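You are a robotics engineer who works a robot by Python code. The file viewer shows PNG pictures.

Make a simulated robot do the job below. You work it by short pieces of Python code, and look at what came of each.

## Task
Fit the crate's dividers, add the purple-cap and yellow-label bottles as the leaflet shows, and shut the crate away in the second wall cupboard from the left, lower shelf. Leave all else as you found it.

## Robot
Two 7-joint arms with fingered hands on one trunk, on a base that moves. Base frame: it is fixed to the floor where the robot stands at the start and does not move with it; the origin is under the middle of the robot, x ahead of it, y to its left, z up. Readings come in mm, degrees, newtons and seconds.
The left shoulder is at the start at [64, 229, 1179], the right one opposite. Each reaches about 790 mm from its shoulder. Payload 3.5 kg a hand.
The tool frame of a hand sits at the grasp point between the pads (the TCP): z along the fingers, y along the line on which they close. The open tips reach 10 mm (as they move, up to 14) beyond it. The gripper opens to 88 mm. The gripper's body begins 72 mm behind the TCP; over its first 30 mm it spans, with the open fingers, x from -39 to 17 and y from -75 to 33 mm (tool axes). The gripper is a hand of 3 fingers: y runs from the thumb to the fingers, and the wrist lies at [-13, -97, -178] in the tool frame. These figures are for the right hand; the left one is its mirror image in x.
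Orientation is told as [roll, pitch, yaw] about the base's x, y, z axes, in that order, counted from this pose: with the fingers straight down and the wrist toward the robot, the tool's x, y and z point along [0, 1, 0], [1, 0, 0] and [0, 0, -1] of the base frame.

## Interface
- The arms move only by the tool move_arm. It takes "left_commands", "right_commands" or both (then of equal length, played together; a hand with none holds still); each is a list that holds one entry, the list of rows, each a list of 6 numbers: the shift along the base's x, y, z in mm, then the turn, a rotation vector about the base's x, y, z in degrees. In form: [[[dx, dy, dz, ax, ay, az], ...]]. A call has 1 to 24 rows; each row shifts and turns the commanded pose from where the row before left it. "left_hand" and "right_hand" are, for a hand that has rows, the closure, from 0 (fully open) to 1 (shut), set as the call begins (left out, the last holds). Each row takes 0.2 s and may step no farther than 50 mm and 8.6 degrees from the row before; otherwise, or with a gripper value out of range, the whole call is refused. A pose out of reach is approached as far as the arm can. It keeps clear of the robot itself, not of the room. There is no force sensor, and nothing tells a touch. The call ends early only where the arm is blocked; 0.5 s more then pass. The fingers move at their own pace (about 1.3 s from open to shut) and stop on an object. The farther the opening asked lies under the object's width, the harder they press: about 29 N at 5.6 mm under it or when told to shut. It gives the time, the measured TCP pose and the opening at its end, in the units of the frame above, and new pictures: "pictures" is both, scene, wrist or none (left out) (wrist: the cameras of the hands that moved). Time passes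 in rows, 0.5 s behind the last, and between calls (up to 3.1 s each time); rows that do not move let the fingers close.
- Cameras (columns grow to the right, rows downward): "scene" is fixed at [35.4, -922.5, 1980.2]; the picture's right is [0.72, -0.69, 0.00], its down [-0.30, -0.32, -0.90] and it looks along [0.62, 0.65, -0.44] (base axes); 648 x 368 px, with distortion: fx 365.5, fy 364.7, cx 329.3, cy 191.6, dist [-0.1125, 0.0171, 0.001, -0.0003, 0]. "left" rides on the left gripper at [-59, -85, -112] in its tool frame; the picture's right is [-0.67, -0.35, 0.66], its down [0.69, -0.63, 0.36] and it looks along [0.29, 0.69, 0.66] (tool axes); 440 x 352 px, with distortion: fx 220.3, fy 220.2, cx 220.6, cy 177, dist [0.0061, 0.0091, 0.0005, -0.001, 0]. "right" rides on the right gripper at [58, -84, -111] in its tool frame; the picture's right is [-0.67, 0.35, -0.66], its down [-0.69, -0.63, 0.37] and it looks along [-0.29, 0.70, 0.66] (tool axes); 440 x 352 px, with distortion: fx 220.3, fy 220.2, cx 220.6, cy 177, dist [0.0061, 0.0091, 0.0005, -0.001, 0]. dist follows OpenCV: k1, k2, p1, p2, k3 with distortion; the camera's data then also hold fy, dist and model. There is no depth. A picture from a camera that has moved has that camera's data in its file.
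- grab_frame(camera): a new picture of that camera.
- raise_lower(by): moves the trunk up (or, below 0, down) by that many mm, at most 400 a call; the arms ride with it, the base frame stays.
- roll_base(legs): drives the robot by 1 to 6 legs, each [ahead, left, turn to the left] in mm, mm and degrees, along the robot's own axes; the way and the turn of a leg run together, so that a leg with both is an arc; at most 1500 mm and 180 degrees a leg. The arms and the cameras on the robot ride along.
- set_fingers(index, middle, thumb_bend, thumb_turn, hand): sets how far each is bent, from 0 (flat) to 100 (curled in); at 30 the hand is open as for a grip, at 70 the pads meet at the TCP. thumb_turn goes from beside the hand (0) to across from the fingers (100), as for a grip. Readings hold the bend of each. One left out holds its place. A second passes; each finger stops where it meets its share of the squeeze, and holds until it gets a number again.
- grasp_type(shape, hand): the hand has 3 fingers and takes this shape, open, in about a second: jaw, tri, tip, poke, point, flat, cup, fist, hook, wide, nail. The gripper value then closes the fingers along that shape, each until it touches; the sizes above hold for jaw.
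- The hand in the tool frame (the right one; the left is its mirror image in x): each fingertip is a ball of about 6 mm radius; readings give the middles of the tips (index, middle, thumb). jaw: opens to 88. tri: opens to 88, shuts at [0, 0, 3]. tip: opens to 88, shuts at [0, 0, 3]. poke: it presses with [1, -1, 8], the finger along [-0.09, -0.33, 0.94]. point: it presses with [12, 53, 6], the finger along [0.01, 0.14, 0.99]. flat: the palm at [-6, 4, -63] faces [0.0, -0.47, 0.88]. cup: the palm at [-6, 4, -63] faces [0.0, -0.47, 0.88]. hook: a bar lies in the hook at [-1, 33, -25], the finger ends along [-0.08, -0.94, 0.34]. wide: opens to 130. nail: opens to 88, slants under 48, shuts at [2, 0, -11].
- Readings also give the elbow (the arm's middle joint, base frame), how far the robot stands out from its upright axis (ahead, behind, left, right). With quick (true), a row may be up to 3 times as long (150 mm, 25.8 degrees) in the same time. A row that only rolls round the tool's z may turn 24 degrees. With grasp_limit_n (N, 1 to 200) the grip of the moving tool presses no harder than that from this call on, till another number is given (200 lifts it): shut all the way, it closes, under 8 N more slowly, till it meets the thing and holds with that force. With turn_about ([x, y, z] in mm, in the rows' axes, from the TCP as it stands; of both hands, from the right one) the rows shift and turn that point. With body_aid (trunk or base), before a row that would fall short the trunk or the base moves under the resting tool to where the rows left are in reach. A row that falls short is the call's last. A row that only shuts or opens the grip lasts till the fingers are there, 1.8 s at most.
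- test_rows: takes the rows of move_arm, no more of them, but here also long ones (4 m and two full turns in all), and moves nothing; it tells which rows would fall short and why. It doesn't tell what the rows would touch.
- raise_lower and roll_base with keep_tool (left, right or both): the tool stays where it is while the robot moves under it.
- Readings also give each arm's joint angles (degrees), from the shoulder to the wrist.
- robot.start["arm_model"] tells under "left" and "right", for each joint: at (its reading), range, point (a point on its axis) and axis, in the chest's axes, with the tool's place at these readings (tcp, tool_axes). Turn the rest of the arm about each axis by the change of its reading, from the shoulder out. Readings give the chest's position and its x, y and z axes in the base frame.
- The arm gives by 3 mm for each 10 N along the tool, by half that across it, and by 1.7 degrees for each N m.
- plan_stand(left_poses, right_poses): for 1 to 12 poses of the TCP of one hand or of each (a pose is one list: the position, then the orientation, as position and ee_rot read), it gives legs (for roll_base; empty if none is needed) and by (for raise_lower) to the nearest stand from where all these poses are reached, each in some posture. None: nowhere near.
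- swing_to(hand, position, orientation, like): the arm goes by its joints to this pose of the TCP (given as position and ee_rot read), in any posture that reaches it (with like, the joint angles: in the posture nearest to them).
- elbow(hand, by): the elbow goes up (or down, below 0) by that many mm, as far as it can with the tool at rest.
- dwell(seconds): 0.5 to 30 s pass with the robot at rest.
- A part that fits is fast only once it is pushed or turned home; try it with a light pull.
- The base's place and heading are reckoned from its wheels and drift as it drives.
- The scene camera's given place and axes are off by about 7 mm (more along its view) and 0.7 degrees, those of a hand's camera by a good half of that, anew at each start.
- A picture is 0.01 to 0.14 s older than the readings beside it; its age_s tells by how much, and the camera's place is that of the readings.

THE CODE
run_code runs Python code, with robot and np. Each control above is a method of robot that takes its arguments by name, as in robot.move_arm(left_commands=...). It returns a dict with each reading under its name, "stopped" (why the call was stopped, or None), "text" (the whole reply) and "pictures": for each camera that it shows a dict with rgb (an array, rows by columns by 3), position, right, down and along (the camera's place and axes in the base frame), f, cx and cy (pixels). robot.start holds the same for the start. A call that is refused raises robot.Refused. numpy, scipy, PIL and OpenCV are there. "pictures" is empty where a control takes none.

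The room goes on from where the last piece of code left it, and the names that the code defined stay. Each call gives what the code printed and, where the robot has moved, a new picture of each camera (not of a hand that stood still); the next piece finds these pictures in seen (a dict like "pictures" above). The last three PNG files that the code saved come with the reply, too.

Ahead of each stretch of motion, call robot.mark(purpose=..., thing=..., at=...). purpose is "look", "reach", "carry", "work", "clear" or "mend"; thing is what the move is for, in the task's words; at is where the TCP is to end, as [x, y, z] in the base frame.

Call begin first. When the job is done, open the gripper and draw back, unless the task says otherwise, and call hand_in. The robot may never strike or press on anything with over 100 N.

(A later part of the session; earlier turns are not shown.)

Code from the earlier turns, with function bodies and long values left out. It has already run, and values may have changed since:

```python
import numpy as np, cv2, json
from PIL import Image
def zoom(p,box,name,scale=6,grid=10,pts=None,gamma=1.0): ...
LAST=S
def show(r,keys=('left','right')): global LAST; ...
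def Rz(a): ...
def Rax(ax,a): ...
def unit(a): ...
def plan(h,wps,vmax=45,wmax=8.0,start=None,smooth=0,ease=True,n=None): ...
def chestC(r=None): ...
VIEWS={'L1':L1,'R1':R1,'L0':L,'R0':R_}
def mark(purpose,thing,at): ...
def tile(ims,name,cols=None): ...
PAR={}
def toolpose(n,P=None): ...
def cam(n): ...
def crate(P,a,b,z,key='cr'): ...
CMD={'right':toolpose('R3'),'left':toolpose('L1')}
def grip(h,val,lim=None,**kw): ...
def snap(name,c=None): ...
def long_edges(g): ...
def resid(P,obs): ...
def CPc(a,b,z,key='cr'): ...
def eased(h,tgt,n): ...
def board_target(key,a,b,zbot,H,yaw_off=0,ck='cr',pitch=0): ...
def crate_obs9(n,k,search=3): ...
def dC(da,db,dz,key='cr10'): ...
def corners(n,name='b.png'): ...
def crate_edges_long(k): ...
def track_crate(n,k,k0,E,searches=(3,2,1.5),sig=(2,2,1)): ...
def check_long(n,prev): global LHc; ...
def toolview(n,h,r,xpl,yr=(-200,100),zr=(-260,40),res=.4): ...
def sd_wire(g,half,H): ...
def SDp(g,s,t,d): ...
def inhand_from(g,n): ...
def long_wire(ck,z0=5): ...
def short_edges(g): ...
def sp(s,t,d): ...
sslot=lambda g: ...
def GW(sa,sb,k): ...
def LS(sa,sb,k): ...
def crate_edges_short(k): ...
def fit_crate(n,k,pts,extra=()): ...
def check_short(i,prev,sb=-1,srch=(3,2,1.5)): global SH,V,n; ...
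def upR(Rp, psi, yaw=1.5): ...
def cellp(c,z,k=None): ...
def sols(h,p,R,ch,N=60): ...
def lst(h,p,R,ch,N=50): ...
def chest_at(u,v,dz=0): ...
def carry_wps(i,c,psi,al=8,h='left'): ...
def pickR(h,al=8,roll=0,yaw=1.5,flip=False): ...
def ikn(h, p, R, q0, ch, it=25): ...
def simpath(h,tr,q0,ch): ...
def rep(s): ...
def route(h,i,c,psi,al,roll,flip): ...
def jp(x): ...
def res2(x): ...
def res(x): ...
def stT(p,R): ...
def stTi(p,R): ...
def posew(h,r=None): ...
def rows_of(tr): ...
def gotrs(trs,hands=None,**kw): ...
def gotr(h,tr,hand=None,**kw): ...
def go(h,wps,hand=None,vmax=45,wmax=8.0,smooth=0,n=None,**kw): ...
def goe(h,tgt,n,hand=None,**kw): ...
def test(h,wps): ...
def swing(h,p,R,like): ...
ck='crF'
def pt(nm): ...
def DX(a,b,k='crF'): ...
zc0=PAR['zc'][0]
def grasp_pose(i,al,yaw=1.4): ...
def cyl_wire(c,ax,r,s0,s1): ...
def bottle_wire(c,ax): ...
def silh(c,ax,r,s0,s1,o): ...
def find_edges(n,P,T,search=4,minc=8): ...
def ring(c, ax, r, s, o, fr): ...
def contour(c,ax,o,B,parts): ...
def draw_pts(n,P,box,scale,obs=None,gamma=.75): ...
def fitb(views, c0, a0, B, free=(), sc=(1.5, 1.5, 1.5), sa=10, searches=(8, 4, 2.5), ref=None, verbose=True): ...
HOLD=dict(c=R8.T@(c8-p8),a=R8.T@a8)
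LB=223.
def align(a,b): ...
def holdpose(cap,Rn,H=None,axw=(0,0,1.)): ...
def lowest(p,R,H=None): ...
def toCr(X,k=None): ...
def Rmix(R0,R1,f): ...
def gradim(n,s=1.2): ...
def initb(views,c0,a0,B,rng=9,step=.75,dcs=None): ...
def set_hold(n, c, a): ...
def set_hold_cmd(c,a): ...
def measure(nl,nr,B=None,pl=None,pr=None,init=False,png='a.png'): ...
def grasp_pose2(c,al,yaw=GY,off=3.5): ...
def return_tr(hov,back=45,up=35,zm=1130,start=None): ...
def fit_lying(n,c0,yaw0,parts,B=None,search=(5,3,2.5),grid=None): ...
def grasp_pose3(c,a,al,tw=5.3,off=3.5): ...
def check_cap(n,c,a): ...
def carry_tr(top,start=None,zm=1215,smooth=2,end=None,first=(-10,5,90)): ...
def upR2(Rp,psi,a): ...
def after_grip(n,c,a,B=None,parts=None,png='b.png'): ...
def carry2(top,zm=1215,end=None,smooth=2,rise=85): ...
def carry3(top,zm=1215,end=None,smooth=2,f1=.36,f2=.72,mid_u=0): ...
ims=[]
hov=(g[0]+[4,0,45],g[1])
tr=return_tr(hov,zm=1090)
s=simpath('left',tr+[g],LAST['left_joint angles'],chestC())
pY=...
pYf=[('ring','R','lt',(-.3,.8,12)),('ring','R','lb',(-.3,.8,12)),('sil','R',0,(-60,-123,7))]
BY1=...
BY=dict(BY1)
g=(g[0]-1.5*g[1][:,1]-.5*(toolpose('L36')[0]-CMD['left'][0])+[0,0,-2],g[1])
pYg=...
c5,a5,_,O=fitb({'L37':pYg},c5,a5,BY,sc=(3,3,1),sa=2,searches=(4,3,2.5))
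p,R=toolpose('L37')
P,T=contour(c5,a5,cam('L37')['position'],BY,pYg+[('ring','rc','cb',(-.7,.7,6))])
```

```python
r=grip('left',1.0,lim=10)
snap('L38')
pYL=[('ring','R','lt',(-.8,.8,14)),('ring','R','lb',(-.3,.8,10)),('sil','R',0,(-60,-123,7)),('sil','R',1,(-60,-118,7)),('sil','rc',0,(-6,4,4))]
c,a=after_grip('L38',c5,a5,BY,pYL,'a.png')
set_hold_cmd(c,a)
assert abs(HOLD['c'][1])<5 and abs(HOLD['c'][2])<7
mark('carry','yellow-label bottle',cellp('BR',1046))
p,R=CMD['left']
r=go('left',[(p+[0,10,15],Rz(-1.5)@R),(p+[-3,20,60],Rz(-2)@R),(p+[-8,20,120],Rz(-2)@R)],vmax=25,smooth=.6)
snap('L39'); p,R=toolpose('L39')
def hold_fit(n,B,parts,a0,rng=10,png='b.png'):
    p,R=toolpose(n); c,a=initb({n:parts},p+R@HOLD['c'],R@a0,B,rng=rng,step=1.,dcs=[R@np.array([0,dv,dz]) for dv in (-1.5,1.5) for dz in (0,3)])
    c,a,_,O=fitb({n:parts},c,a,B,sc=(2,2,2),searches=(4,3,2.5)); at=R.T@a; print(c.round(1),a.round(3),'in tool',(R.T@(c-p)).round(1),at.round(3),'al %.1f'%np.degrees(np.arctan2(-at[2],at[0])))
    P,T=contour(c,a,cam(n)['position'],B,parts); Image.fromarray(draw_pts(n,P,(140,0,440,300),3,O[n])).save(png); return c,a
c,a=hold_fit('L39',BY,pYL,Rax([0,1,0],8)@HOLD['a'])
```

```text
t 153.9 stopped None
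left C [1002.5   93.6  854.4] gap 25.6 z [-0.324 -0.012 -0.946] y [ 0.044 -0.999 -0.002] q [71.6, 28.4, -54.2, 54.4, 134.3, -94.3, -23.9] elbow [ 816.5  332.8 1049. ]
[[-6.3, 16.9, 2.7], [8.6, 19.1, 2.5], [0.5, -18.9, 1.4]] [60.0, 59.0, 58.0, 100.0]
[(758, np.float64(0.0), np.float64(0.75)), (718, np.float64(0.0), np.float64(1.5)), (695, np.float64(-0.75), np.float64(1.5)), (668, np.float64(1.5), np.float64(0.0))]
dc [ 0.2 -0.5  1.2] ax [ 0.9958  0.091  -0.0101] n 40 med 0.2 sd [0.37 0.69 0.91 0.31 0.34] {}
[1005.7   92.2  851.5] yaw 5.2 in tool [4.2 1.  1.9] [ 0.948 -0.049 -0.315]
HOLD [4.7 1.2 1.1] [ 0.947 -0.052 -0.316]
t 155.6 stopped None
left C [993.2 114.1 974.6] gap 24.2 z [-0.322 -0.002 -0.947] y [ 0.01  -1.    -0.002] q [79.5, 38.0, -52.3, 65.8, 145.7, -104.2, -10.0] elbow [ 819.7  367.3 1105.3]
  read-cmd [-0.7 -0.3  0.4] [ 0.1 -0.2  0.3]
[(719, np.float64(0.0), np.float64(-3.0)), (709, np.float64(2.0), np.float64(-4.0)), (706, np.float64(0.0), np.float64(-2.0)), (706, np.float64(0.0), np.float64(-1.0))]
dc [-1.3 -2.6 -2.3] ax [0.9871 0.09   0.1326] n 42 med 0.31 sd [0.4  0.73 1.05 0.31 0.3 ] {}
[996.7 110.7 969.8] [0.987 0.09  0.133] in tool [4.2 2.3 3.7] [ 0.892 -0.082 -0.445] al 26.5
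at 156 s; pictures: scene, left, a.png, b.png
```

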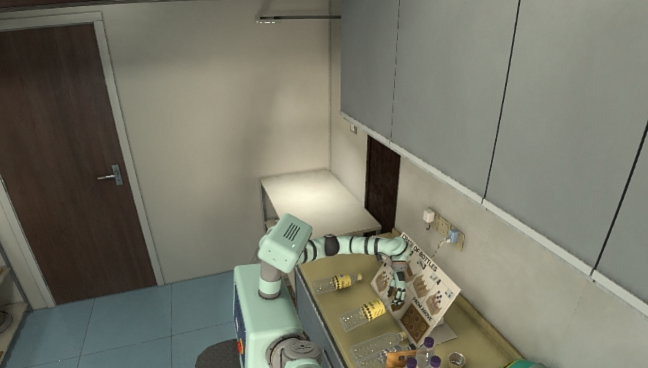

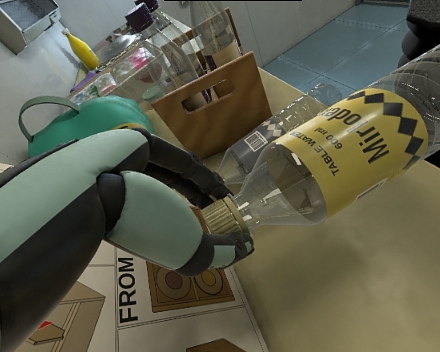

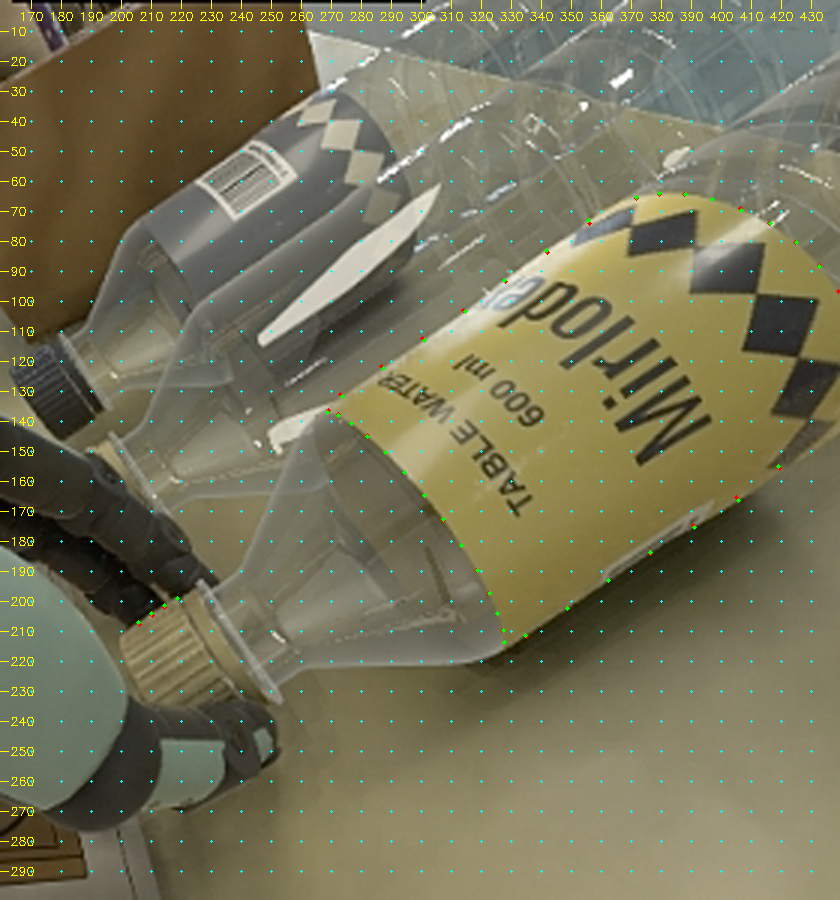

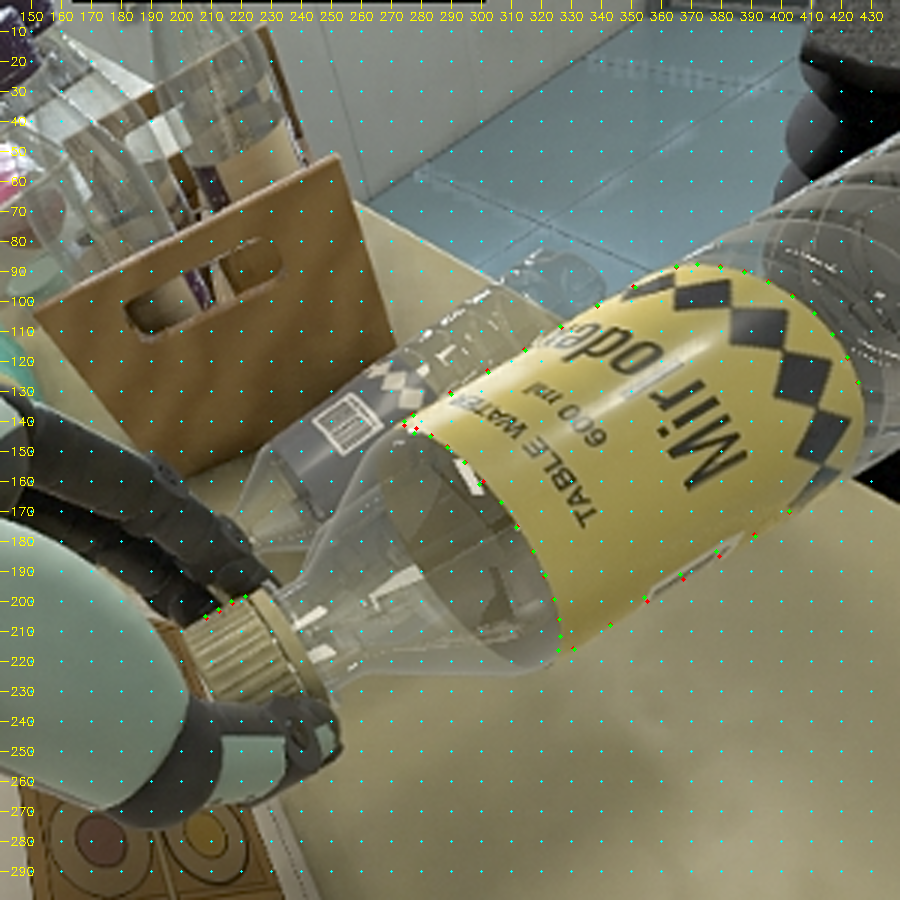

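```python
def Hal(al,y=-.08): return dict(c=np.array([4.5,1,2.5]),a=unit(np.array([np.cos(np.radians(al)),y,-np.sin(np.radians(al))])))
Hh=Hal(32)
Ru=upR(pickR('left',32,0,0,flip=True),-27,0)
top=holdpose(cellp('BR',1296),Ru,Hh)
pc,R0=CMD['left']
w=[(np.array([965,105,1130.]),Rmix(R0,top[1],.25)),(np.array([935,0,1290.]),Rmix(R0,top[1],.7)),(np.array([935,-170,1300.]),Rmix(R0,top[1],.92)),top]
tr=plan('left',w,start=CMD['left'],smooth=2)
for al in (26,33,45): print(al,[np.r_[toCr(lowest(p,R,Hal(al))[1])[:2],lowest(p,R,Hal(al))[0][2]].round(0).astype(int).tolist() for p,R in tr[4:]])
s=simpath('left',tr+plan('left',[holdpose(cellp('BR',1046),Ru,Hh)],start=tr[-1])[1:],LAST['left_joint angles'],chestC()); print(len(tr),rep(s)); print(s['Q'].round(0)); print(s['EL'].round(0)[::3])
r=robot.test_rows(left_commands=[rows_of(tr+[holdpose(cellp('BR',1046),Ru,Hh)])]); print(r['text'][:300])
```

```text
26 [[-230, 289, 981], [-226, 286, 1001], [-215, 275, 1015], [-200, 261, 1029], [-182, 246, 1046], [-161, 230, 1064], [-137, 205, 1076], [-111, 170, 1077], [-85, 132, 1076], [-59, 93, 1076], [-36, 53, 1076], [-18, 12, 1074], [-2, -29, 1072], [10, -58, 1071], [14, -68, 1071]]
33 [[-218, 290, 958], [-212, 287, 980], [-198, 275, 996], [-180, 261, 1013], [-160, 245, 1032], [-137, 229, 1054], [-112, 203, 1068], [-86, 167, 1072], [-59, 128, 1073], [-32, 88, 1075], [-10, 48, 1076], [8, 7, 1075], [25, -34, 1074], [37, -63, 1073], [41, -74, 1072]]
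45 [[-191, 293, 924], [-181, 289, 949], [-164, 277, 970], [-142, 261, 992], [-119, 244, 1017], [-94, 226, 1044], [-68, 198, 1062], [-41, 161, 1069], [-13, 121, 1073], [13, 81, 1075], [36, 39, 1075], [54, -2, 1074], [70, -44, 1073], [82, -73, 1072], [86, -84, 1072]]
19 err 0 marg 13(j2) q6min 45 step 12 trav 534 q0 [79, 37, -51, 65, 145, -105, -10] qe [100, -7, -65, 63, 63, -45, -27] elb [800, 115, 1135]
[[  79.   37.  -51.   65.  145. -105.  -10.]
 [  79.   38.  -50.   67.  145. -106.   -9.]
 [  80.   40.  -48.   72.  144. -105.   -7.]
 [  83.   42.  -45.   78.  144. -105.   -5.]
 [  85.   44.  -43.   82.  144. -106.   -4.]
 [  89.   45.  -40.   85.  144. -106.   -3.]
 [  92.   44.  -38.   87.  141. -105.   -4.]
 [  95.   42.  -37.   88.  137. -103.   -5.]
 [  99.   40.  -35.   89.  133. -102.   -7.]
 [ 102.   38.  -33.   89.  130. -101.   -9.]
 [ 105.   34.  -33.   87.  124.  -99.  -11.]
 [ 107.   28.  -33.   85.  117.  -96.  -14.]
 [ 109.   22.  -34.   82.  110.  -93.  -17.]
 [ 111.   16.  -35.   77.  103.  -89.  -21.]
 [ 114.   10.  -35.   71.   97.  -84.  -26.]
 [ 118.    4.  -36.   62.   93.  -80.  -31.]
 [ 122.   -3.  -36.   51.   90.  -74.  -38.]
 [ 128.   -8.  -35.   39.   90.  -68.  -45.]
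 [ 131.  -10.  -35.   33.   92.  -66.  -49.]
 [ 123.   -8.  -42.   45.   87.  -63.  -42.]
 [ 117.   -7.  -47.   53.   83.  -60.  -37.]
 [ 112.   -6.  -52.   58.   78.  -56.  -34.]
 [ 108.   -6.  -57.   61.   73.  -53.  -31.]
 [ 104.   -7.  -61.   63.   68.  -49.  -29.]
 [ 100.   -7.  -65.   63.   63.  -45.  -27.]]
[[ 823.  364. 1103.]
 [ 819.  386. 1133.]
 [ 821.  380. 1184.]
 [ 828.  336. 1231.]
 [ 832.  247. 1244.]
 [ 803.  144. 1254.]
 [ 741.   67. 1277.]
 [ 792.  103. 1201.]
 [ 800.  115. 1135.]]
left hand would fall short: row 16, 17, 18, 19 (row 16: the arm would meet the robot's body; short by 20.0 mm and 1.0 degrees; another posture of the arm reaches the last pose; with body_aid the robot looks for a place from which the rows are in reach)
left fingertips at the last pose, as now bent (
at 156 s; pictures: scene
```

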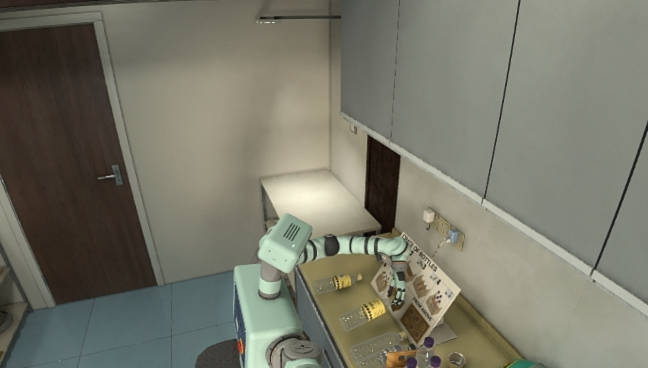

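```python
def tst(tr):
    r=robot.test_rows(left_commands=[rows_of(tr)]); return r['text'].split('\n')[0][:230]
for al,psi in [(32,-27),(32,-38),(28,-30),(28,-40),(32,-15)]:
    Hh=Hal(al); Ru=upR(pickR('left',al,0,0,flip=True),psi,0)
    hp=lambda a,b,z:holdpose(crate(PAR,a,b,z-zc0,ck),Ru,Hh)
    A=hp(108,150,1197); Bk=hp(108,-10,1195); Bk2=hp(95,-55,1195); top=hp(37,-73,1195); bot=hp(37,-73,1046)
    w=[(np.array([985,90,1130.]),Rmix(R0,A[1],.4)),A,Bk,Bk2,top]
    tr=plan('left',w,start=CMD['left'],smooth=1)
    s=simpath('left',tr+plan('left',[bot],start=tr[-1])[1:],LAST['left_joint angles'],chestC()); print(al,psi,len(tr),rep(s)); print('   back:',tst(tr+[bot]))
    top=hp(37,-73,1288)
    w=[(np.array([965,105,1130.]),Rmix(R0,top[1],.25)),(np.array([935,0,1280.]),Rmix(R0,top[1],.7)),(np.array([935,-170,1290.]),Rmix(R0,top[1],.92)),top]
    tr=plan('left',w,start=CMD['left'],smooth=2); print('   over:',tst(tr+[bot]))
```

```text
32 -27 21 err 39 marg 0(j2) q6min 77 step 87 trav 951 q0 [79, 37, -51, 65, 145, -105, -10] qe [112, -23, -61, 2, 164, -77, -128] elb [740, 40, 1164]
   back: left hand would fall short: row 13, 14, 15, 16, 17, 18, 19, 20, 21 (row 13: the arm is stretched; short by 5.0 mm and 1.0 degrees; the last pose is in reach with the trunk moved by -50.0 mm; with body_aid the robot looks for a pla
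   over: left hand would fall short: row 16, 17, 18, 19, 20 (row 16: the arm would meet the robot's body; short by 10.0 mm and 1.0 degrees; no clear posture reaches the last pose from here; it does with the base 100.0 mm ahead and 0.0 to t
32 -38 22 err 78 marg 0(j2) q6min 92 step 29 trav 918 q0 [79, 37, -51, 65, 145, -105, -10] qe [110, -20, 60, 5, 48, -92, -128] elb [782, 86, 1178]
   back: left hand would fall short: row 13, 14, 15, 16, 17, 18, 19, 20, 21, 22 (row 13: the arm is stretched; short by 26.0 mm and 7.0 degrees; no clear posture reaches the last pose from here; it does with the base 100.0 mm ahead and 0.0
   over: left hand would fall short: row 16, 17, 18, 19, 20 (row 16: the arm would meet the robot's body; short by 43.0 mm and 3.0 degrees; no clear posture reaches the last pose from here; it does with the base 100.0 mm ahead and 0.0 to t
28 -30 21 err 402 marg 0(j2) q6min 79 step 166 trav 1581 q0 [79, 37, -51, 65, 145, -105, -10] qe [108, -23, 147, 57, 56, 164, 172] elb [777, 83, 1126]
   back: left hand would fall short: row 15, 16, 17, 18, 19, 20 (row 15: the arm is stretched; short by 23.0 mm and 0.0 degrees; another posture of the arm reaches the last pose; with body_aid the robot looks for a place from which the row
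   over: left hand would fall short: row 17, 18, 19, 20 (row 17: the arm would meet the robot's body; short by 32.0 mm and 2.0 degrees; another posture of the arm reaches the last pose; with body_aid the robot looks for a place from which 
28 -40 22 err 47 marg 0(j2) q6min 83 step 35 trav 935 q0 [79, 37, -51, 65, 145, -105, -10] qe [100, -23, -8, 18, 107, -83, -125] elb [764, 66, 1137]
   back: left hand would fall short: row 14, 15, 16, 17, 18, 19, 20, 21, 22 (row 14: the arm is stretched; short by 27.0 mm and 7.0 degrees; no clear posture reaches the last pose from here; it does with the base 100.0 mm ahead and 0.0 to 
   over: left hand would fall short: row 16, 17, 18, 19, 20 (row 16: the arm would meet the robot's body; short by 13.0 mm and 1.0 degrees; no clear posture reaches the last pose from here; it does with the base 100.0 mm ahead and 0.0 to t
32 -15 20 err 21 marg 1(j4) q6min 61 step 24 trav 600 q0 [79, 37, -51, 65, 145, -105, -10] qe [91, -14, -40, 47, 101, -61, -94] elb [787, 104, 1098]
   back: left hand would fall short: row 15, 16, 17, 18, 19 (row 15: the arm would meet the robot's body; short by 17.0 mm and 0.0 degrees; another posture of the arm reaches the last pose; with body_aid the robot looks for a place from wh
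   over: left hand would fall short: row 16, 17, 18, 19 (row 16: the arm would meet the robot's body; short by 23.0 mm and 1.0 degrees; another posture of the arm reaches the last pose; with body_aid the robot looks for a place from which
at 156 s; pictures: scene
```

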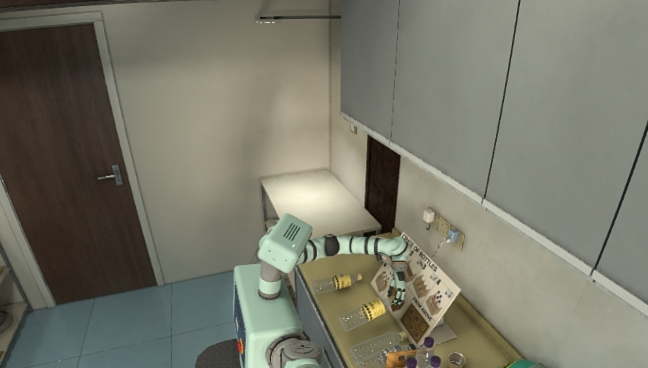

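```python
def botpose(ab,zb,t,Rn,H,d=(-.75,.66),LBv=223.):
    dd=Rz(PAR[ck][2])@unit(np.array([d[0],d[1],0.])); axw=np.array([0,0,np.cos(np.radians(t))])+np.sin(np.radians(t))*dd
    Bt=crate(PAR,ab[0],ab[1],zb-zc0,ck); return holdpose(Bt+LBv*axw,Rn,H,axw)
for al,psi in [(32,-27),(27,-27),(38,-27),(32,-18)]:
    Hh=Hal(al); Ru=upR(pickR('left',al,0,0,flip=True),psi,0)
    top=botpose((37,-73),1082,18,Ru,Hh)
    w=[(np.array([960,110,1130.]),Rmix(R0,top[1],.25)),(np.array([915,30,1280.]),Rmix(R0,top[1],.68)),(np.array([900,-110,1297.]),Rmix(R0,top[1],.9)),top]
    tr=plan('left',w,start=CMD['left'],smooth=2)
    dn=[botpose((37,-73),zb,t,Ru,Hh) for zb,t in [(1020,15),(975,9),(940,3),(915,0),(825,0)]]
    s=simpath('left',tr+plan('left',dn,start=tr[-1])[1:],LAST['left_joint angles'],chestC()); print(al,psi,len(tr),top[0].round(0),rep(s)); print('   ',tst(tr+dn))
```

```text
32 -27 21 [ 896. -255. 1291.] err 1 marg 3(j2) q6min 76 step 15 trav 536 q0 [79, 37, -51, 65, 145, -105, -10] qe [100, -20, -25, 23, 115, -76, -116] elb [768, 70, 1137]
Traceback (most recent call last):
  File "code130", line 11, in <module>
    s=simpath('left',tr+plan('left',dn,start=tr[-1])[1:],LAST['left_joint angles'],chestC()); print(al,psi,len(tr),top[0].round(0),rep(s)); print('   ',tst(tr+dn))
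                                                                                                                                                        ~~~^^^^^^^
  File "code129", line 3, in tst
    r=robot.test_rows(left_commands=[rows_of(tr)]); return r['text'].split('\n')[0][:230]
Refused: the rows must be a list of 1 to 24 entries
at 156 s; pictures: none, as the robot has not moved
```

```python
for al,psi in [(32,-27),(27,-27),(38,-27),(32,-18),(32,-10)]:
    Hh=Hal(al); Ru=upR(pickR('left',al,0,0,flip=True),psi,0)
    top=botpose((37,-73),1082,18,Ru,Hh)
    w=[(np.array([960,110,1130.]),Rmix(R0,top[1],.25)),(np.array([915,30,1280.]),Rmix(R0,top[1],.68)),(np.array([900,-110,1297.]),Rmix(R0,top[1],.9)),top]
    tr=plan('left',w,start=CMD['left'],smooth=2)
    dn=[botpose((37,-73),zb,t,Ru,Hh) for zb,t in [(1050,17),(1020,15),(975,9),(940,3),(915,0),(870,0),(825,0)]]
    s=simpath('left',tr+dn,LAST['left_joint angles'],chestC()); print(al,psi,len(tr),top[0].round(0),top[1][:,2].round(2),rep(s)); print('   ',tst(tr[::2]+[tr[-1]]+dn))
    if al==32 and psi==-27: print(s['Q'].round(0)[14:])
```

```text
32 -27 21 [ 896. -255. 1291.] [ 0.23 -0.94 -0.26] err 2 marg 3(j2) q6min 76 step 16 trav 540 q0 [79, 37, -51, 65, 145, -105, -10] qe [100, -20, -26, 23, 115, -76, -116] elb [768, 71, 1137]
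    left hand would fall short: row 15, 16, 17, 18 (row 15: the arm would meet the robot's body; short by 14.0 mm and 3.0 degrees; no clear posture reaches the last pose from here; it does with the base 100.0 mm ahead and 0.0 to the l
[[  92.   14.   -8.   81.  139. -114.  -54.]
 [  94.    8.   -6.   77.  134. -113.  -62.]
 [  96.    2.   -5.   72.  130. -112.  -71.]
 [  99.   -3.   -4.   65.  125. -109.  -80.]
 [ 104.   -7.   -4.   55.  121. -105.  -90.]
 [ 108.  -10.   -4.   46.  120. -101.  -99.]
 [ 111.  -10.   -4.   42.  121. -100. -103.]
 [ 105.  -11.   -8.   47.  120.  -97. -103.]
 [ 102.  -11.  -12.   48.  119.  -94. -103.]
 [ 103.  -13.  -16.   42.  116.  -89. -103.]
 [ 109.  -16.  -17.   27.  116.  -85. -106.]
 [ 117.  -19.  -17.   11.  120.  -82. -113.]
 [ 106.  -19.  -23.   21.  117.  -79. -112.]
 [ 100.  -20.  -26.   23.  115.  -76. -116.]]
27 -27 21 [ 896. -255. 1290.] [ 0.33 -0.93 -0.17] err 0 marg 9(j2) q6min 60 step 9 trav 469 q0 [79, 37, -51, 65, 145, -105, -10] qe [88, -14, -38, 47, 105, -60, -104] elb [786, 108, 1088]
    every row is in reach
38 -27 21 [ 897. -254. 1291.] [ 0.14 -0.92 -0.37] err 59 marg 0(j2) q6min 91 step 25 trav 760 q0 [79, 37, -51, 65, 145, -105, -10] qe [111, -20, 41, 5, 62, -91, -120] elb [775, 78, 1190]
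    left hand would fall short: row 10, 11, 12, 13, 14, 15, 16, 17, 18 (row 10: the arm would meet the robot's body; short by 41.0 mm and 4.0 degrees; no clear posture reaches the last pose from here; it does with the base 71.0 mm ahe
32 -18 20 [ 895. -255. 1291.] [ 0.37 -0.9  -0.25] err 0 marg 8(j2) q6min 64 step 10 trav 466 q0 [79, 37, -51, 65, 145, -105, -10] qe [92, -15, -38, 43, 105, -64, -99] elb [785, 99, 1104]
    every row is in reach
32 -10 20 [ 895. -255. 1290.] [ 0.49 -0.84 -0.24] err 0 marg 11(j2) q6min 56 step 10 trav 454 q0 [79, 37, -51, 65, 145, -105, -10] qe [91, -12, -45, 52, 95, -56, -84] elb [791, 111, 1096]
    every row is in reach
at 156 s; pictures: scene
```

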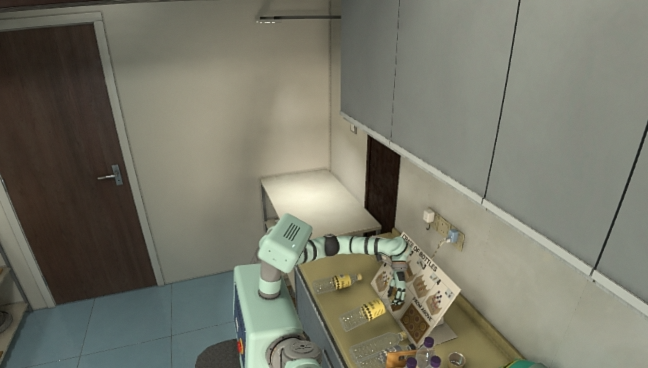

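```python
import types
used={}
def names(co):
    s=set(co.co_names)
    for k in co.co_consts:
        if isinstance(k,types.CodeType): s|=names(k)
    return s
for k,v in list(globals().items()):
    if isinstance(v,types.FunctionType) and v.__globals__ is globals():
        for n_ in names(v.__code__):
            if n_ in globals() and not callable(globals()[n_]) and not isinstance(globals()[n_],types.ModuleType): used.setdefault(n_,[]).append(k)
for k,v in used.items(): print(k,v[:8])
```

```text
T ['ray', 'proj', 'ortho', 'toB', 'R2rpy', 'chest', 'ik', 'show']
RW ['toC', 'toB', 'ppl', 'show', 'pose', 'rows_of', 'chestC', 'toolpose0']
R0 ['rpy2R', 'R2rpy', 'down', 'f']
MD ['fk', 'ik', 'sols', 'ikn', 'simpath']
r_ ['ik', 'rows_of', 'solve', 'inhand_from', 'ikn', 'res', '_res', 'carry_tr']
LAST ['show', 'leg_to', 'pose', 'chestC', 'sim', 'snap', 'chest_at']
robot ['grab', 'test', 'mark', 'run', 'grip', 'swing', 'tst']
PAR ['rows_of', 'par', 'toolpose', 'campose', 'solve', 'ldpts', 'CR', 'inhand_report']
CUR ['rows_of', 'snap', 'stT', 'stTi']
CMD ['test', 'go', 'go2', 'eased', 'goe', 'gotrs', 'swing', 'carry_tr']
HN ['snap', 'toolpose0']
TP0 ['snap', 'tp0']
STAND ['snap', 'toolpose']
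VIEWS ['snap', 'intool', 'toolpose0', 'cam', 'resid', 'over', 'edge_obs', 'corners']
READ ['snap', 'intool', 'toolpose0']
name ['zc']
MT ['toolpose0', 'campose', 'resid', 'projf']
MR ['toolpose0', 'campose', 'resid', 'projf']
SIG ['par', 'solve']
PRI ['par', 'solve']
STC ['toolpose', 'stT', 'stTi']
CURSTAND0 ['toolpose']
C ['campose']
OBS ['ob', 'solve']
SD ['solve']
H ['check_long']
HS ['check_short']
V ['check_short']
n ['check_short']
zc0 ['cellp', 'hp', 'botpose']
ck ['cellp', 'toCr', 'hp', 'botpose']
CELL ['cellp']
rng ['sols']
CAP ['carry_wps', 'route', 'grasp_pose']
Bm ['jp']
NC ['jp']
qpre ['jp']
q0 ['jp']
rgL ['res', '_res']
ch ['res', '_res']
ZA ['grasp_pose', 'grasp_pose2', 'grasp_pose3']
HOLD ['holdpose', 'lowest', 'set_hold', 'set_hold_cmd', 'measure', 'hold_fit']
LB ['lowest', 'measure']
partsR ['measure']
BP ['measure', 'fit_lying', 'check_cap', 'after_grip']
partsL ['measure', 'after_grip']
partsG ['check_cap']
Ru ['hp']
Hh ['hp']
at 156 s; pictures: none, as the robot has not moved
```

```python
R0=np.array([[0,1,0],[1,0,0],[0,0,-1.]]).T
show(LAST); print(CMD['left'][1][:,2].round(3),CMD['left'][1][:,1].round(3))
pcur,Rcur=CMD['left']
for al,psi,t0 in [(32,-27,18),(27,-27,18),(38,-27,18),(32,-18,18),(32,-27,10),(32,-18,0)]:
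    Hh=Hal(al); Ru=upR(pickR('left',al,0,0,flip=True),psi,0)
    top=botpose((37,-73),1071+.6*t0,t0,Ru,Hh)
    w=[(np.array([960,110,1130.]),Rmix(Rcur,top[1],.25)),(np.array([915,30,1280.]),Rmix(Rcur,top[1],.68)),(np.array([900,-110,1297.]),Rmix(Rcur,top[1],.9)),top]
    tr=plan('left',w,start=CMD['left'],smooth=2)
    dn=[botpose((37,-73),zb,t*t0/18,Ru,Hh) for zb,t in [(1050,17),(1020,15),(975,9),(940,3),(915,0),(870,0),(825,0)]]
    s=simpath('left',tr+dn,LAST['left_joint angles'],chestC()); print(al,psi,t0,len(tr),top[0].round(0),top[1][:,2].round(2),rep(s)); print('   ',tst(tr[::2]+[tr[-1]]+dn))
```

```text
t 155.6 stopped None
left C [993.2 114.1 974.6] gap 24.2 z [-0.322 -0.002 -0.947] y [ 0.01  -1.    -0.002] q [79.5, 38.0, -52.3, 65.8, 145.7, -104.2, -10.0] elbow [ 819.7  367.3 1105.3]
right C [ 880.3 -442.7 1121.3] gap 25.1 z [ 0.001  0.001 -1.   ] y [0.639 0.769 0.002] q [88.8, 117.4, -75.4, 92.3, 164.6, -88.5, -28.9] elbow [ 541.  -484.5 1256.3]
[-0.326 -0.001 -0.946] [ 0.004 -1.    -0.   ]
32 -27 18 19 [ 892. -256. 1290.] [ 0.85 -0.45 -0.28] err 0 marg 15(j2) q6min 47 step 11 trav 480 q0 [79, 37, -51, 65, 145, -105, -10] qe [98, -8, -62, 63, 62, -47, -29] elb [799, 114, 1128]
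    every row is in reach
27 -27 18 19 [ 892. -256. 1290.] [ 0.87 -0.45 -0.2 ] err 0 marg 16(j2) q6min 45 step 11 trav 490 q0 [79, 37, -51, 65, 145, -105, -10] qe [96, -7, -64, 66, 53, -45, -26] elb [801, 120, 1117]
    every row is in reach
38 -27 18 18 [ 892. -256. 1291.] [ 0.82 -0.44 -0.38] err 0 marg 14(j2) q6min 50 step 12 trav 470 q0 [79, 37, -51, 65, 145, -105, -10] qe [101, -9, -61, 58, 72, -50, -33] elb [794, 105, 1138]
    left hand would fall short: row 14 (row 14: the arm would meet the robot's body; short by 13.0 mm and 2.0 degrees; another posture of the arm reaches the last pose; with body_aid the robot looks for a place from which the rows are
32 -18 18 19 [ 892. -257. 1290.] [ 0.9  -0.32 -0.31] err 0 marg 14(j2) q6min 51 step 11 trav 493 q0 [79, 37, -51, 65, 145, -105, -10] qe [104, -9, -68, 63, 55, -51, -9] elb [793, 101, 1148]
    left hand would fall short: row 15 (row 15: the arm would meet the robot's body; short by 19.0 mm and 2.0 degrees; another posture of the arm reaches the last pose; with body_aid the robot looks for a place from which the rows are
32 -27 10 19 [ 909. -281. 1293.] [ 0.82 -0.41 -0.4 ] err 0 marg 15(j2) q6min 47 step 9 trav 455 q0 [79, 37, -51, 65, 145, -105, -10] qe [98, -8, -63, 63, 62, -47, -29] elb [799, 114, 1128]
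    every row is in reach
32 -18 0 19 [ 930. -313. 1292.] [ 0.82 -0.22 -0.53] err 0 marg 12(j2) q6min 48 step 14 trav 563 q0 [79, 37, -51, 65, 145, -105, -10] qe [106, -8, -72, 63, 57, -48, -6] elb [793, 101, 1160]
    left hand would fall short: row 8, 9, 10, 11, 12, 13, 14, 15, 16 (row 8: the arm would meet the robot's body; short by 27.0 mm and 1.0 degrees; another posture of the arm reaches the last pose; with body_aid the robot looks for a
at 156 s; pictures: scene
```

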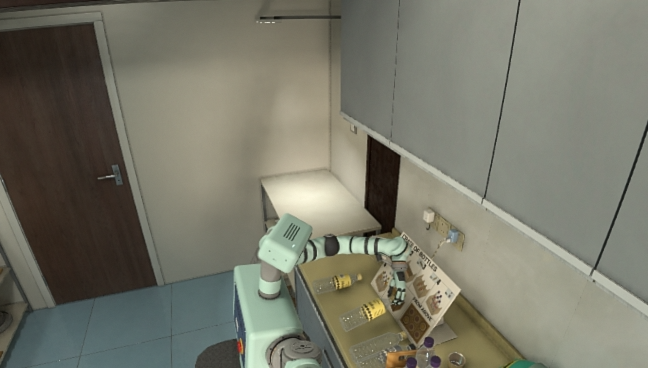

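```python
Hh=Hal(32); Ru=upR(pickR('left',32,0,0,flip=True),-31,0)
top=botpose((30,-66),1082,15,Ru,Hh)
w=[(np.array([960,110,1130.]),Rmix(Rcur,top[1],.25)),(np.array([915,30,1285.]),Rmix(Rcur,top[1],.68)),(np.array([897,-110,1302.]),Rmix(Rcur,top[1],.9)),top]
tr=plan('left',w,start=CMD['left'],smooth=2)
for al in (26,33,42): print(al,[np.r_[toCr(lowest(p,R,Hal(al))[1])[:2],lowest(p,R,Hal(al))[0][2]].round(0).astype(int).tolist() for p,R in tr[9:]])
for al in (32,36):
    Hq=Hal(al); Rq=upR(pickR('left',al,0,0,flip=True),-31,0)
    dn=[botpose((37,-73),zb,t,Rq,Hq) for zb,t in [(1050,14),(1020,12),(975,8),(940,3),(915,0),(870,0),(825,0)]]
    print(al,tst(tr[::2]+[tr[-1]]+dn))
print(tst(tr))
```

```text
26 [[-172, 237, 1046], [-151, 218, 1062], [-127, 186, 1070], [-100, 146, 1073], [-74, 104, 1076], [-50, 63, 1078], [-30, 21, 1076], [-11, -20, 1074], [3, -50, 1073], [8, -60, 1072]]
33 [[-148, 235, 1037], [-126, 215, 1056], [-101, 182, 1067], [-74, 141, 1072], [-47, 99, 1076], [-24, 57, 1078], [-4, 15, 1077], [15, -27, 1075], [29, -56, 1074], [34, -67, 1074]]
42 [[-115, 232, 1030], [-92, 211, 1053], [-66, 177, 1066], [-39, 135, 1072], [-13, 92, 1078], [10, 50, 1081], [29, 7, 1081], [48, -35, 1081], [61, -65, 1081], [66, -75, 1081]]
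32 every row is in reach
36 every row is in reach
every row is in reach
at 156 s; pictures: scene
```

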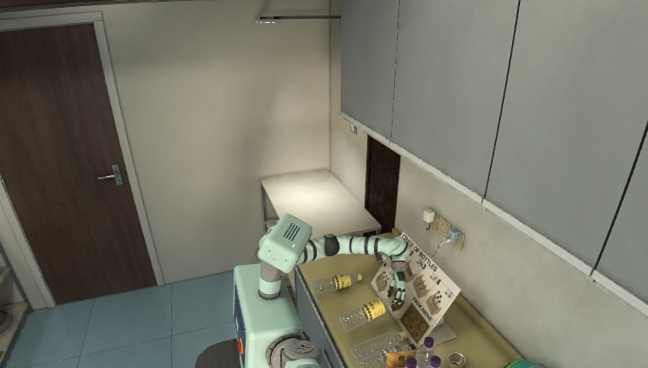

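```python
r=gotr('left',tr,hand=1.0,grasp_limit_n=16)
HOLD.update(Hal(30))
snap('L40'); snap('R57')
c,a=hold_fit('L40',BY,pYL,HOLD['a'],png='a.png')
print('cap',toCr(c).round(1),'bottom',toCr(c-LB*a).round(1))
BY['bb']=-215.
P,T=contour(c,a,cam('R57')['position'],BY,[('ring','R','lb',(-.9,.9,12)),('ring','R','bb',(-1.2,1.2,16)),('sil','R',0,(-60,-215,14)),('sil','R',1,(-60,-215,14))]); Image.fromarray(draw_pts('R57',P,(80,0,300,220),4)).save('b.png')
```

```text
t 159.8 stopped None
left C [ 893.  -256.5 1293. ] gap 22.3 z [ 0.815 -0.483 -0.32 ] y [-0.498 -0.866  0.038] q [113.9, 9.7, -47.4, 83.0, 72.0, -57.3, -21.3] elbow [ 816.8  172.6 1240.3]
  read-cmd [-1.3 -1.  -0.9] [-0.08  0.27  0.17]
[(660, np.float64(-5.0), np.float64(3.0)), (642, np.float64(-4.0), np.float64(3.0)), (602, np.float64(-7.0), np.float64(5.0)), (596, np.float64(-6.0), np.float64(4.0))]
dc [-0.9  1.1  1.4] ax [-0.0337  0.1361  0.9901] n 40 med 0.28 sd [0.47 0.98 0.32 0.21 0.33] {}
[ 895.1 -261.7 1297.1] [-0.034  0.136  0.99 ] in tool [5.4 2.  3.8] [ 0.909 -0.064 -0.412] al 24.4
cap [ -13.9  -30.6 1297.1] bottom [   1.2  -58.1 1076.3]
at 160 s; pictures: scene, left, a.png, b.png
```

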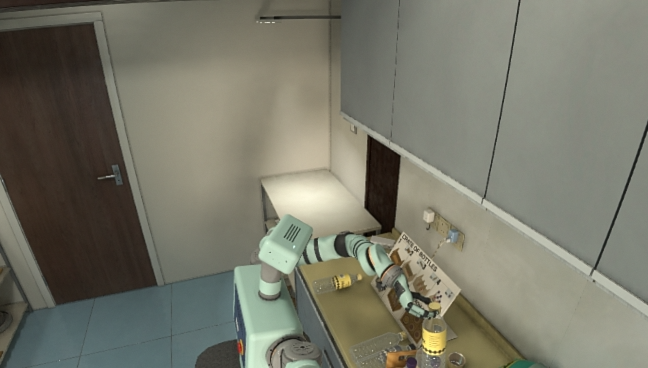

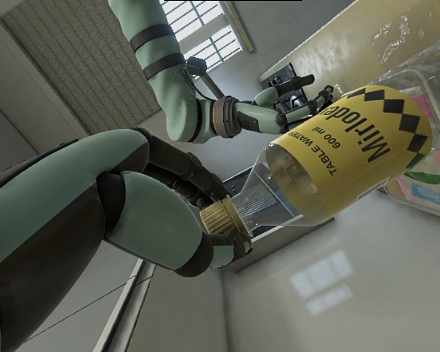

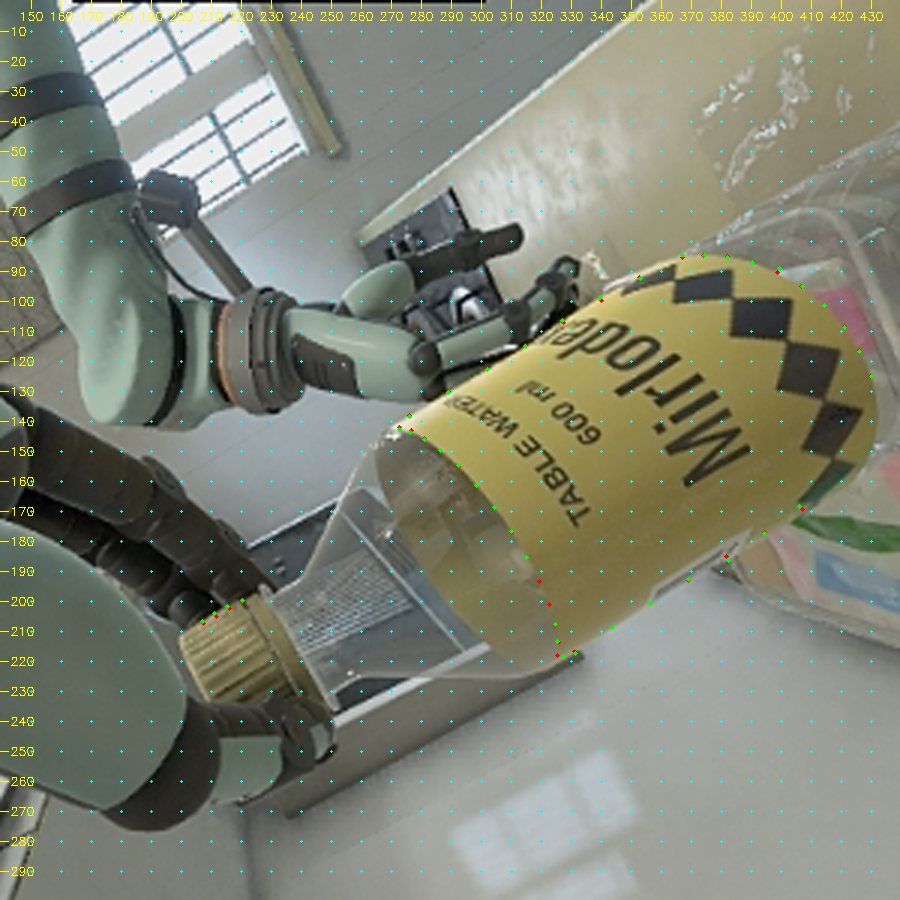

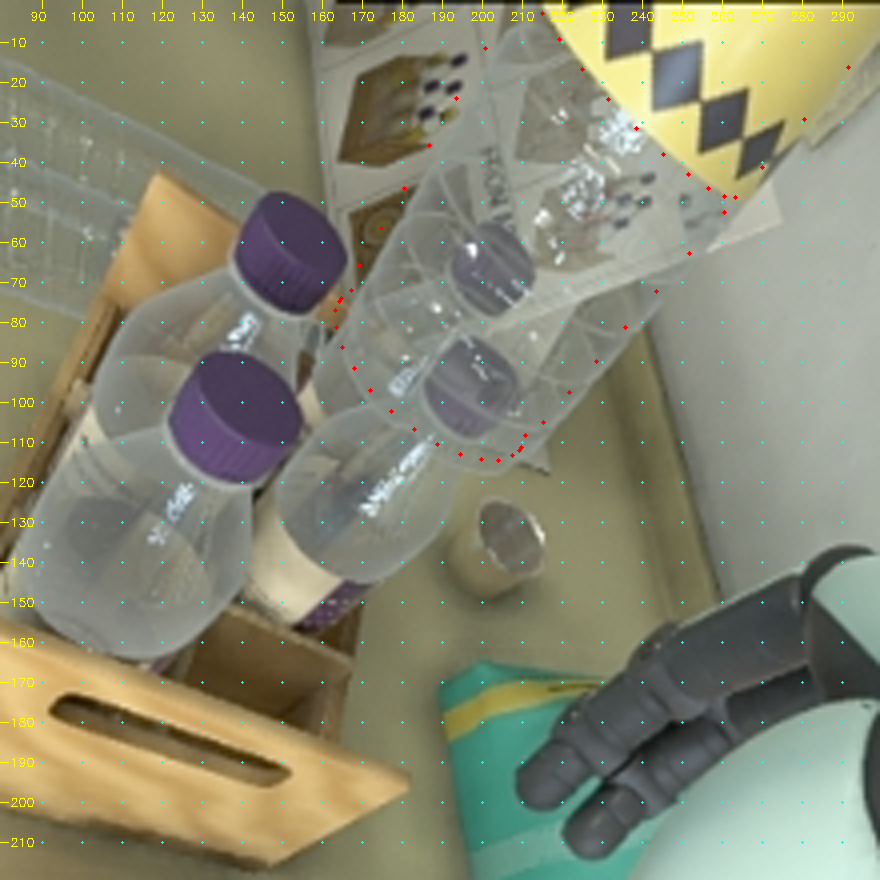

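```python
pYR=[('ring','R','lb',(-.5,.9,12)),('sil','R',0,(-100,-123,4))]
c,a,_,O=fitb({'L40':pYL,'R57':pYR},c,a,BY,sc=(2,2,2),searches=(4,3,2.5)); print('cap',toCr(c).round(1),'bottom',toCr(c-LB*a).round(1))
set_hold_cmd(c,a)
Ru=upR(pickR('left',24.5,0,0,flip=True),-29,0)
dn=[botpose(ab,zb,t,Ru,HOLD) for ab,zb,t in [((34,-72),1074,9),((38,-74),1040,8),((38,-74),975,4)]]
tr=plan('left',dn,start=CMD['left'],vmax=25,wmax=3,smooth=.8)
print([np.r_[toCr(lowest(p,R)[1])[:2],lowest(p,R)[0][2]].round(0).astype(int).tolist() for p,R in tr])
t_=tst(tr+[botpose((37,-73),zb,0,Ru,HOLD) for zb in (915,870)]+[holdpose(cellp('BR',1046),Ru,Hal(36))]); print(t_)
assert t_.startswith('every')
r=gotr('left',tr)
pYR=[('ring','R','lt',(-.8,.8,12)),('ring','R','lb',(-.8,.8,12)),('sil','R',0,(-60,-123,7)),('sil','R',1,(-60,-123,7))]
c,a=measure('L41','R58',B=BY,pl=pYL,pr=pYR)
print('in tool',(CMD['left'][1].T@(c-CMD['left'][0])).round(1),(CMD['left'][1].T@a).round(3))
P,T=contour(c,a,cam('R58')['position'],BY,pYR+[('ring','R','bb',(-1.2,1.2,16)),('sil','R',0,(-60,-215,14)),('sil','R',1,(-60,-215,14))]); Image.fromarray(draw_pts('R58',P,(80,0,300,220),4)).save('b.png')
```

```text
dc [-0.5  1.1  0.4] ax [-0.0358  0.1424  0.9892] n 54 med 0.31 sd [0.24 0.25 0.09 0.15 0.15] {}
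cap [ -14.6  -29.7 1297.4] bottom [   1.2  -58.4 1076.8]
HOLD [4.2 3.1 1.8] [ 0.908 -0.071 -0.412]
[[1, -58, 1072], [18, -65, 1071], [35, -73, 1059], [38, -74, 1035], [38, -74, 1011], [38, -74, 987], [38, -74, 973]]
every row is in reach
t 161.4 stopped None
left C [ 926.  -299.  1193.1] gap 22.2 z [ 0.829 -0.434 -0.353] y [-0.477 -0.878 -0.038] q [108.4, 1.0, -54.8, 73.2, 63.8, -50.1, -26.8] elbow [ 811.   139.3 1192.5]
  read-cmd [ 0.9 -0.5 -1.2] [-0.08 -0.12  0.09]
dc [2.5 1.4 0.6] ax [-0.0557  0.0535  0.997 ] n 75 med 0.41 sd [0.26 0.24 0.1  0.15 0.17] {}
cap [  28.4  -61.7 1198. ] bottom [ 43.4 -70.1 975.7]
in tool [5.2 0.7 3.1] [ 0.904 -0.059 -0.424]
at 161 s; pictures: scene, left, a.png, b.png
```

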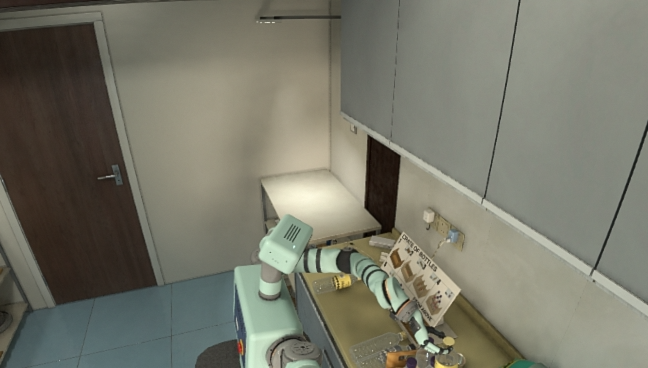

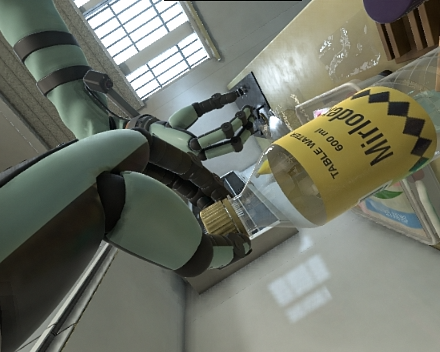

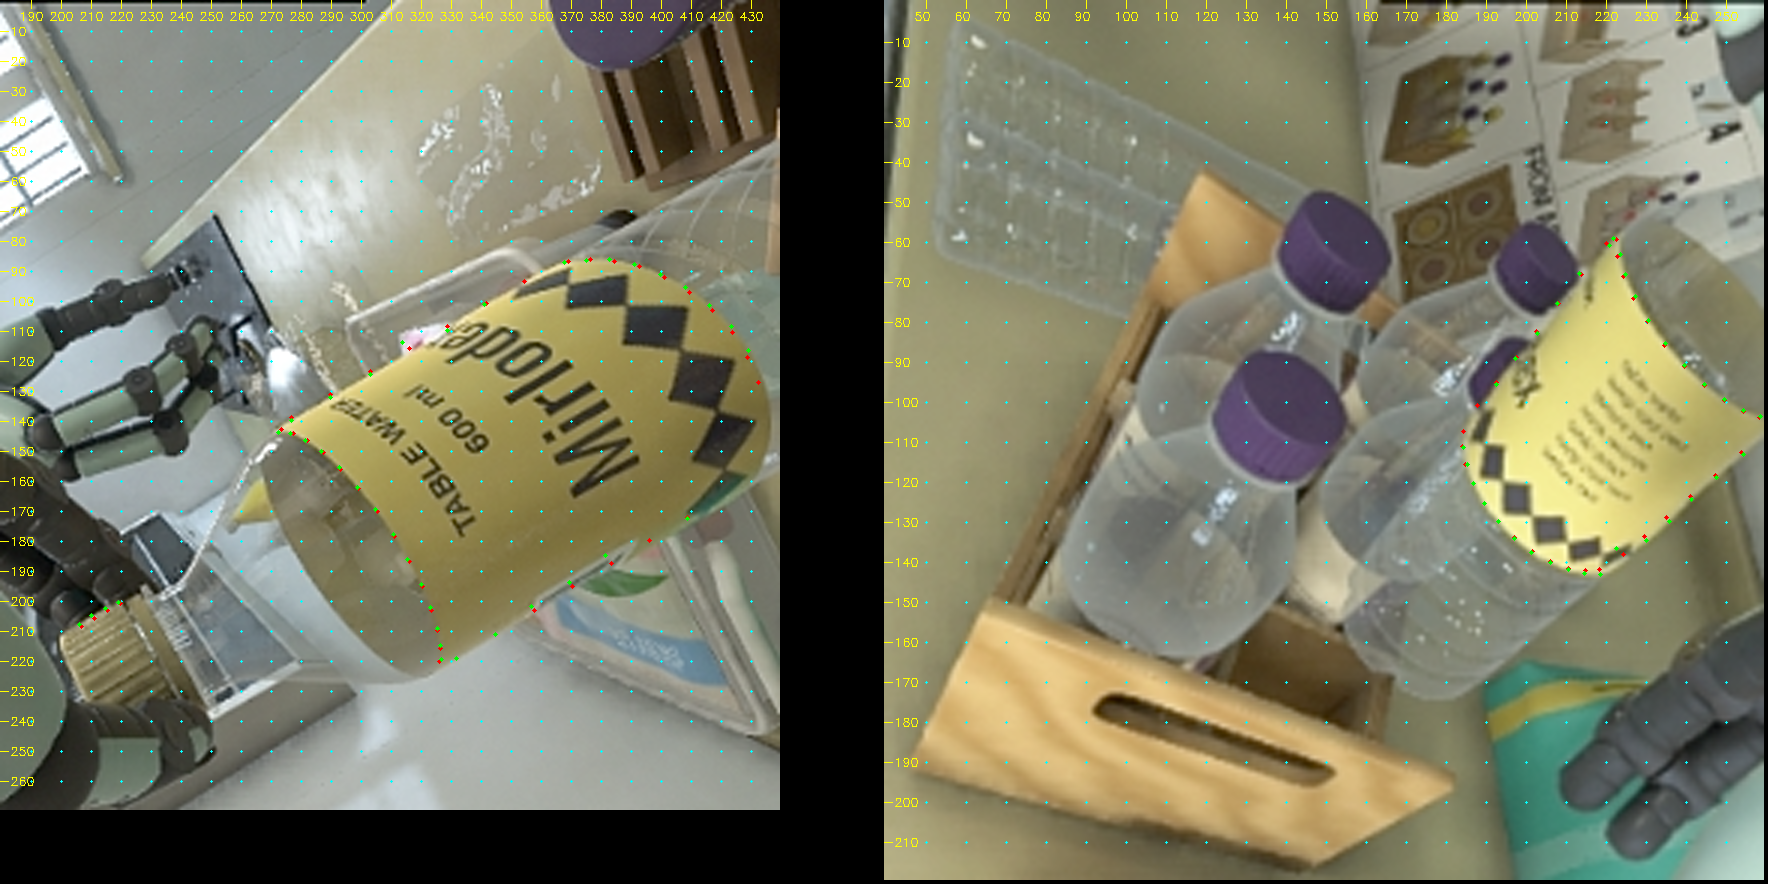

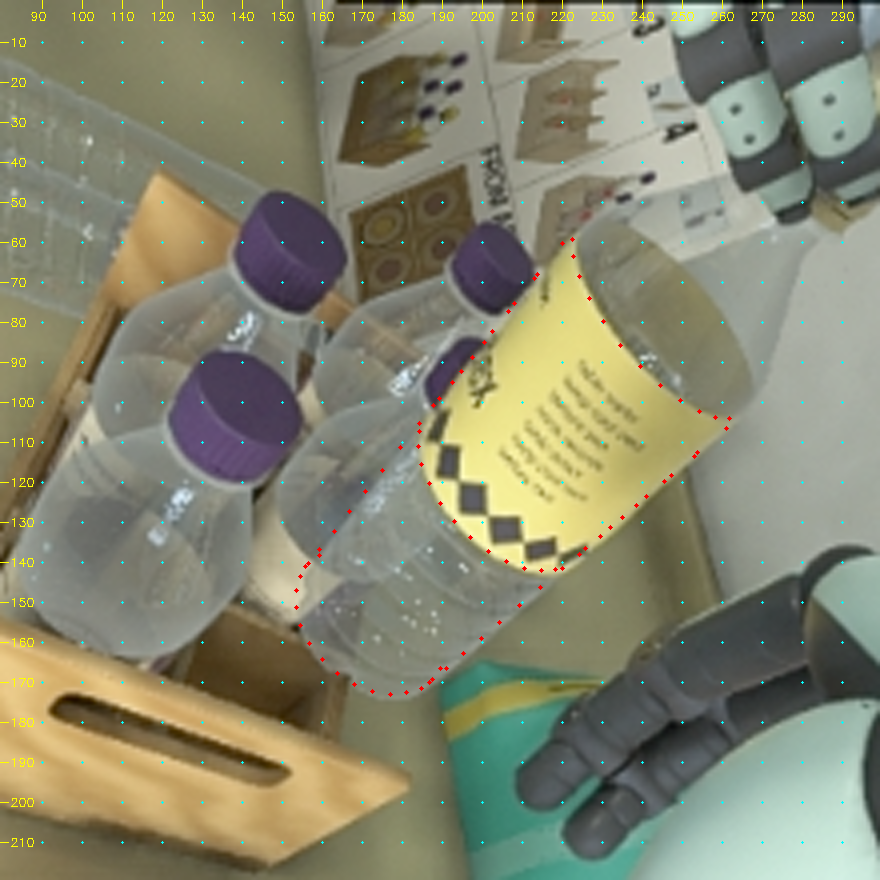

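```python
set_hold_cmd(c,a); R_=CMD['left'][1]
r=go('left',[botpose((38,-72),945,1.5,R_,HOLD),botpose((37,-72.5),914,0,R_,HOLD)],vmax=20,wmax=3,smooth=.6)
c,a=measure('L42','R59',B=BY,pl=pYL,pr=pYR)
print('in tool',(CMD['left'][1].T@(c-CMD['left'][0])).round(1),(CMD['left'][1].T@a).round(3))
P,T=contour(c,a,cam('R59')['position'],BY,pYR+[('ring','R','bb',(-1.2,1.2,16)),('sil','R',0,(-60,-215,14)),('sil','R',1,(-60,-215,14))]); Image.fromarray(draw_pts('R59',P,(110,60,270,220),6)).save('b.png')
```

```text
HOLD [5.2 0.7 3.1] [ 0.904 -0.059 -0.424]
t 162.8 stopped None
left C [ 931.3 -312.4 1134.9] gap 22.2 z [ 0.807 -0.413 -0.422] y [-0.479 -0.876 -0.059] q [108.7, -1.0, -63.8, 68.3, 65.5, -43.1, -26.3] elbow [ 804.5  127.3 1187.1]
  read-cmd [ 0.8 -1.5  1.2] [-0.03 -0.13  0.1 ]
dc [ 0.4 -1.9  1. ] ax [-0.0124 -0.0063  0.9999] n 76 med 0.4 sd [0.25 0.29 0.15 0.15 0.15] {}
cap [  37.9  -74.2 1138. ] bottom [ 40.2 -72.2 915. ]
in tool [6.7 2.1 3.8] [ 0.901 -0.047 -0.431]
at 163 s; pictures: scene, left, a.png, b.png
```

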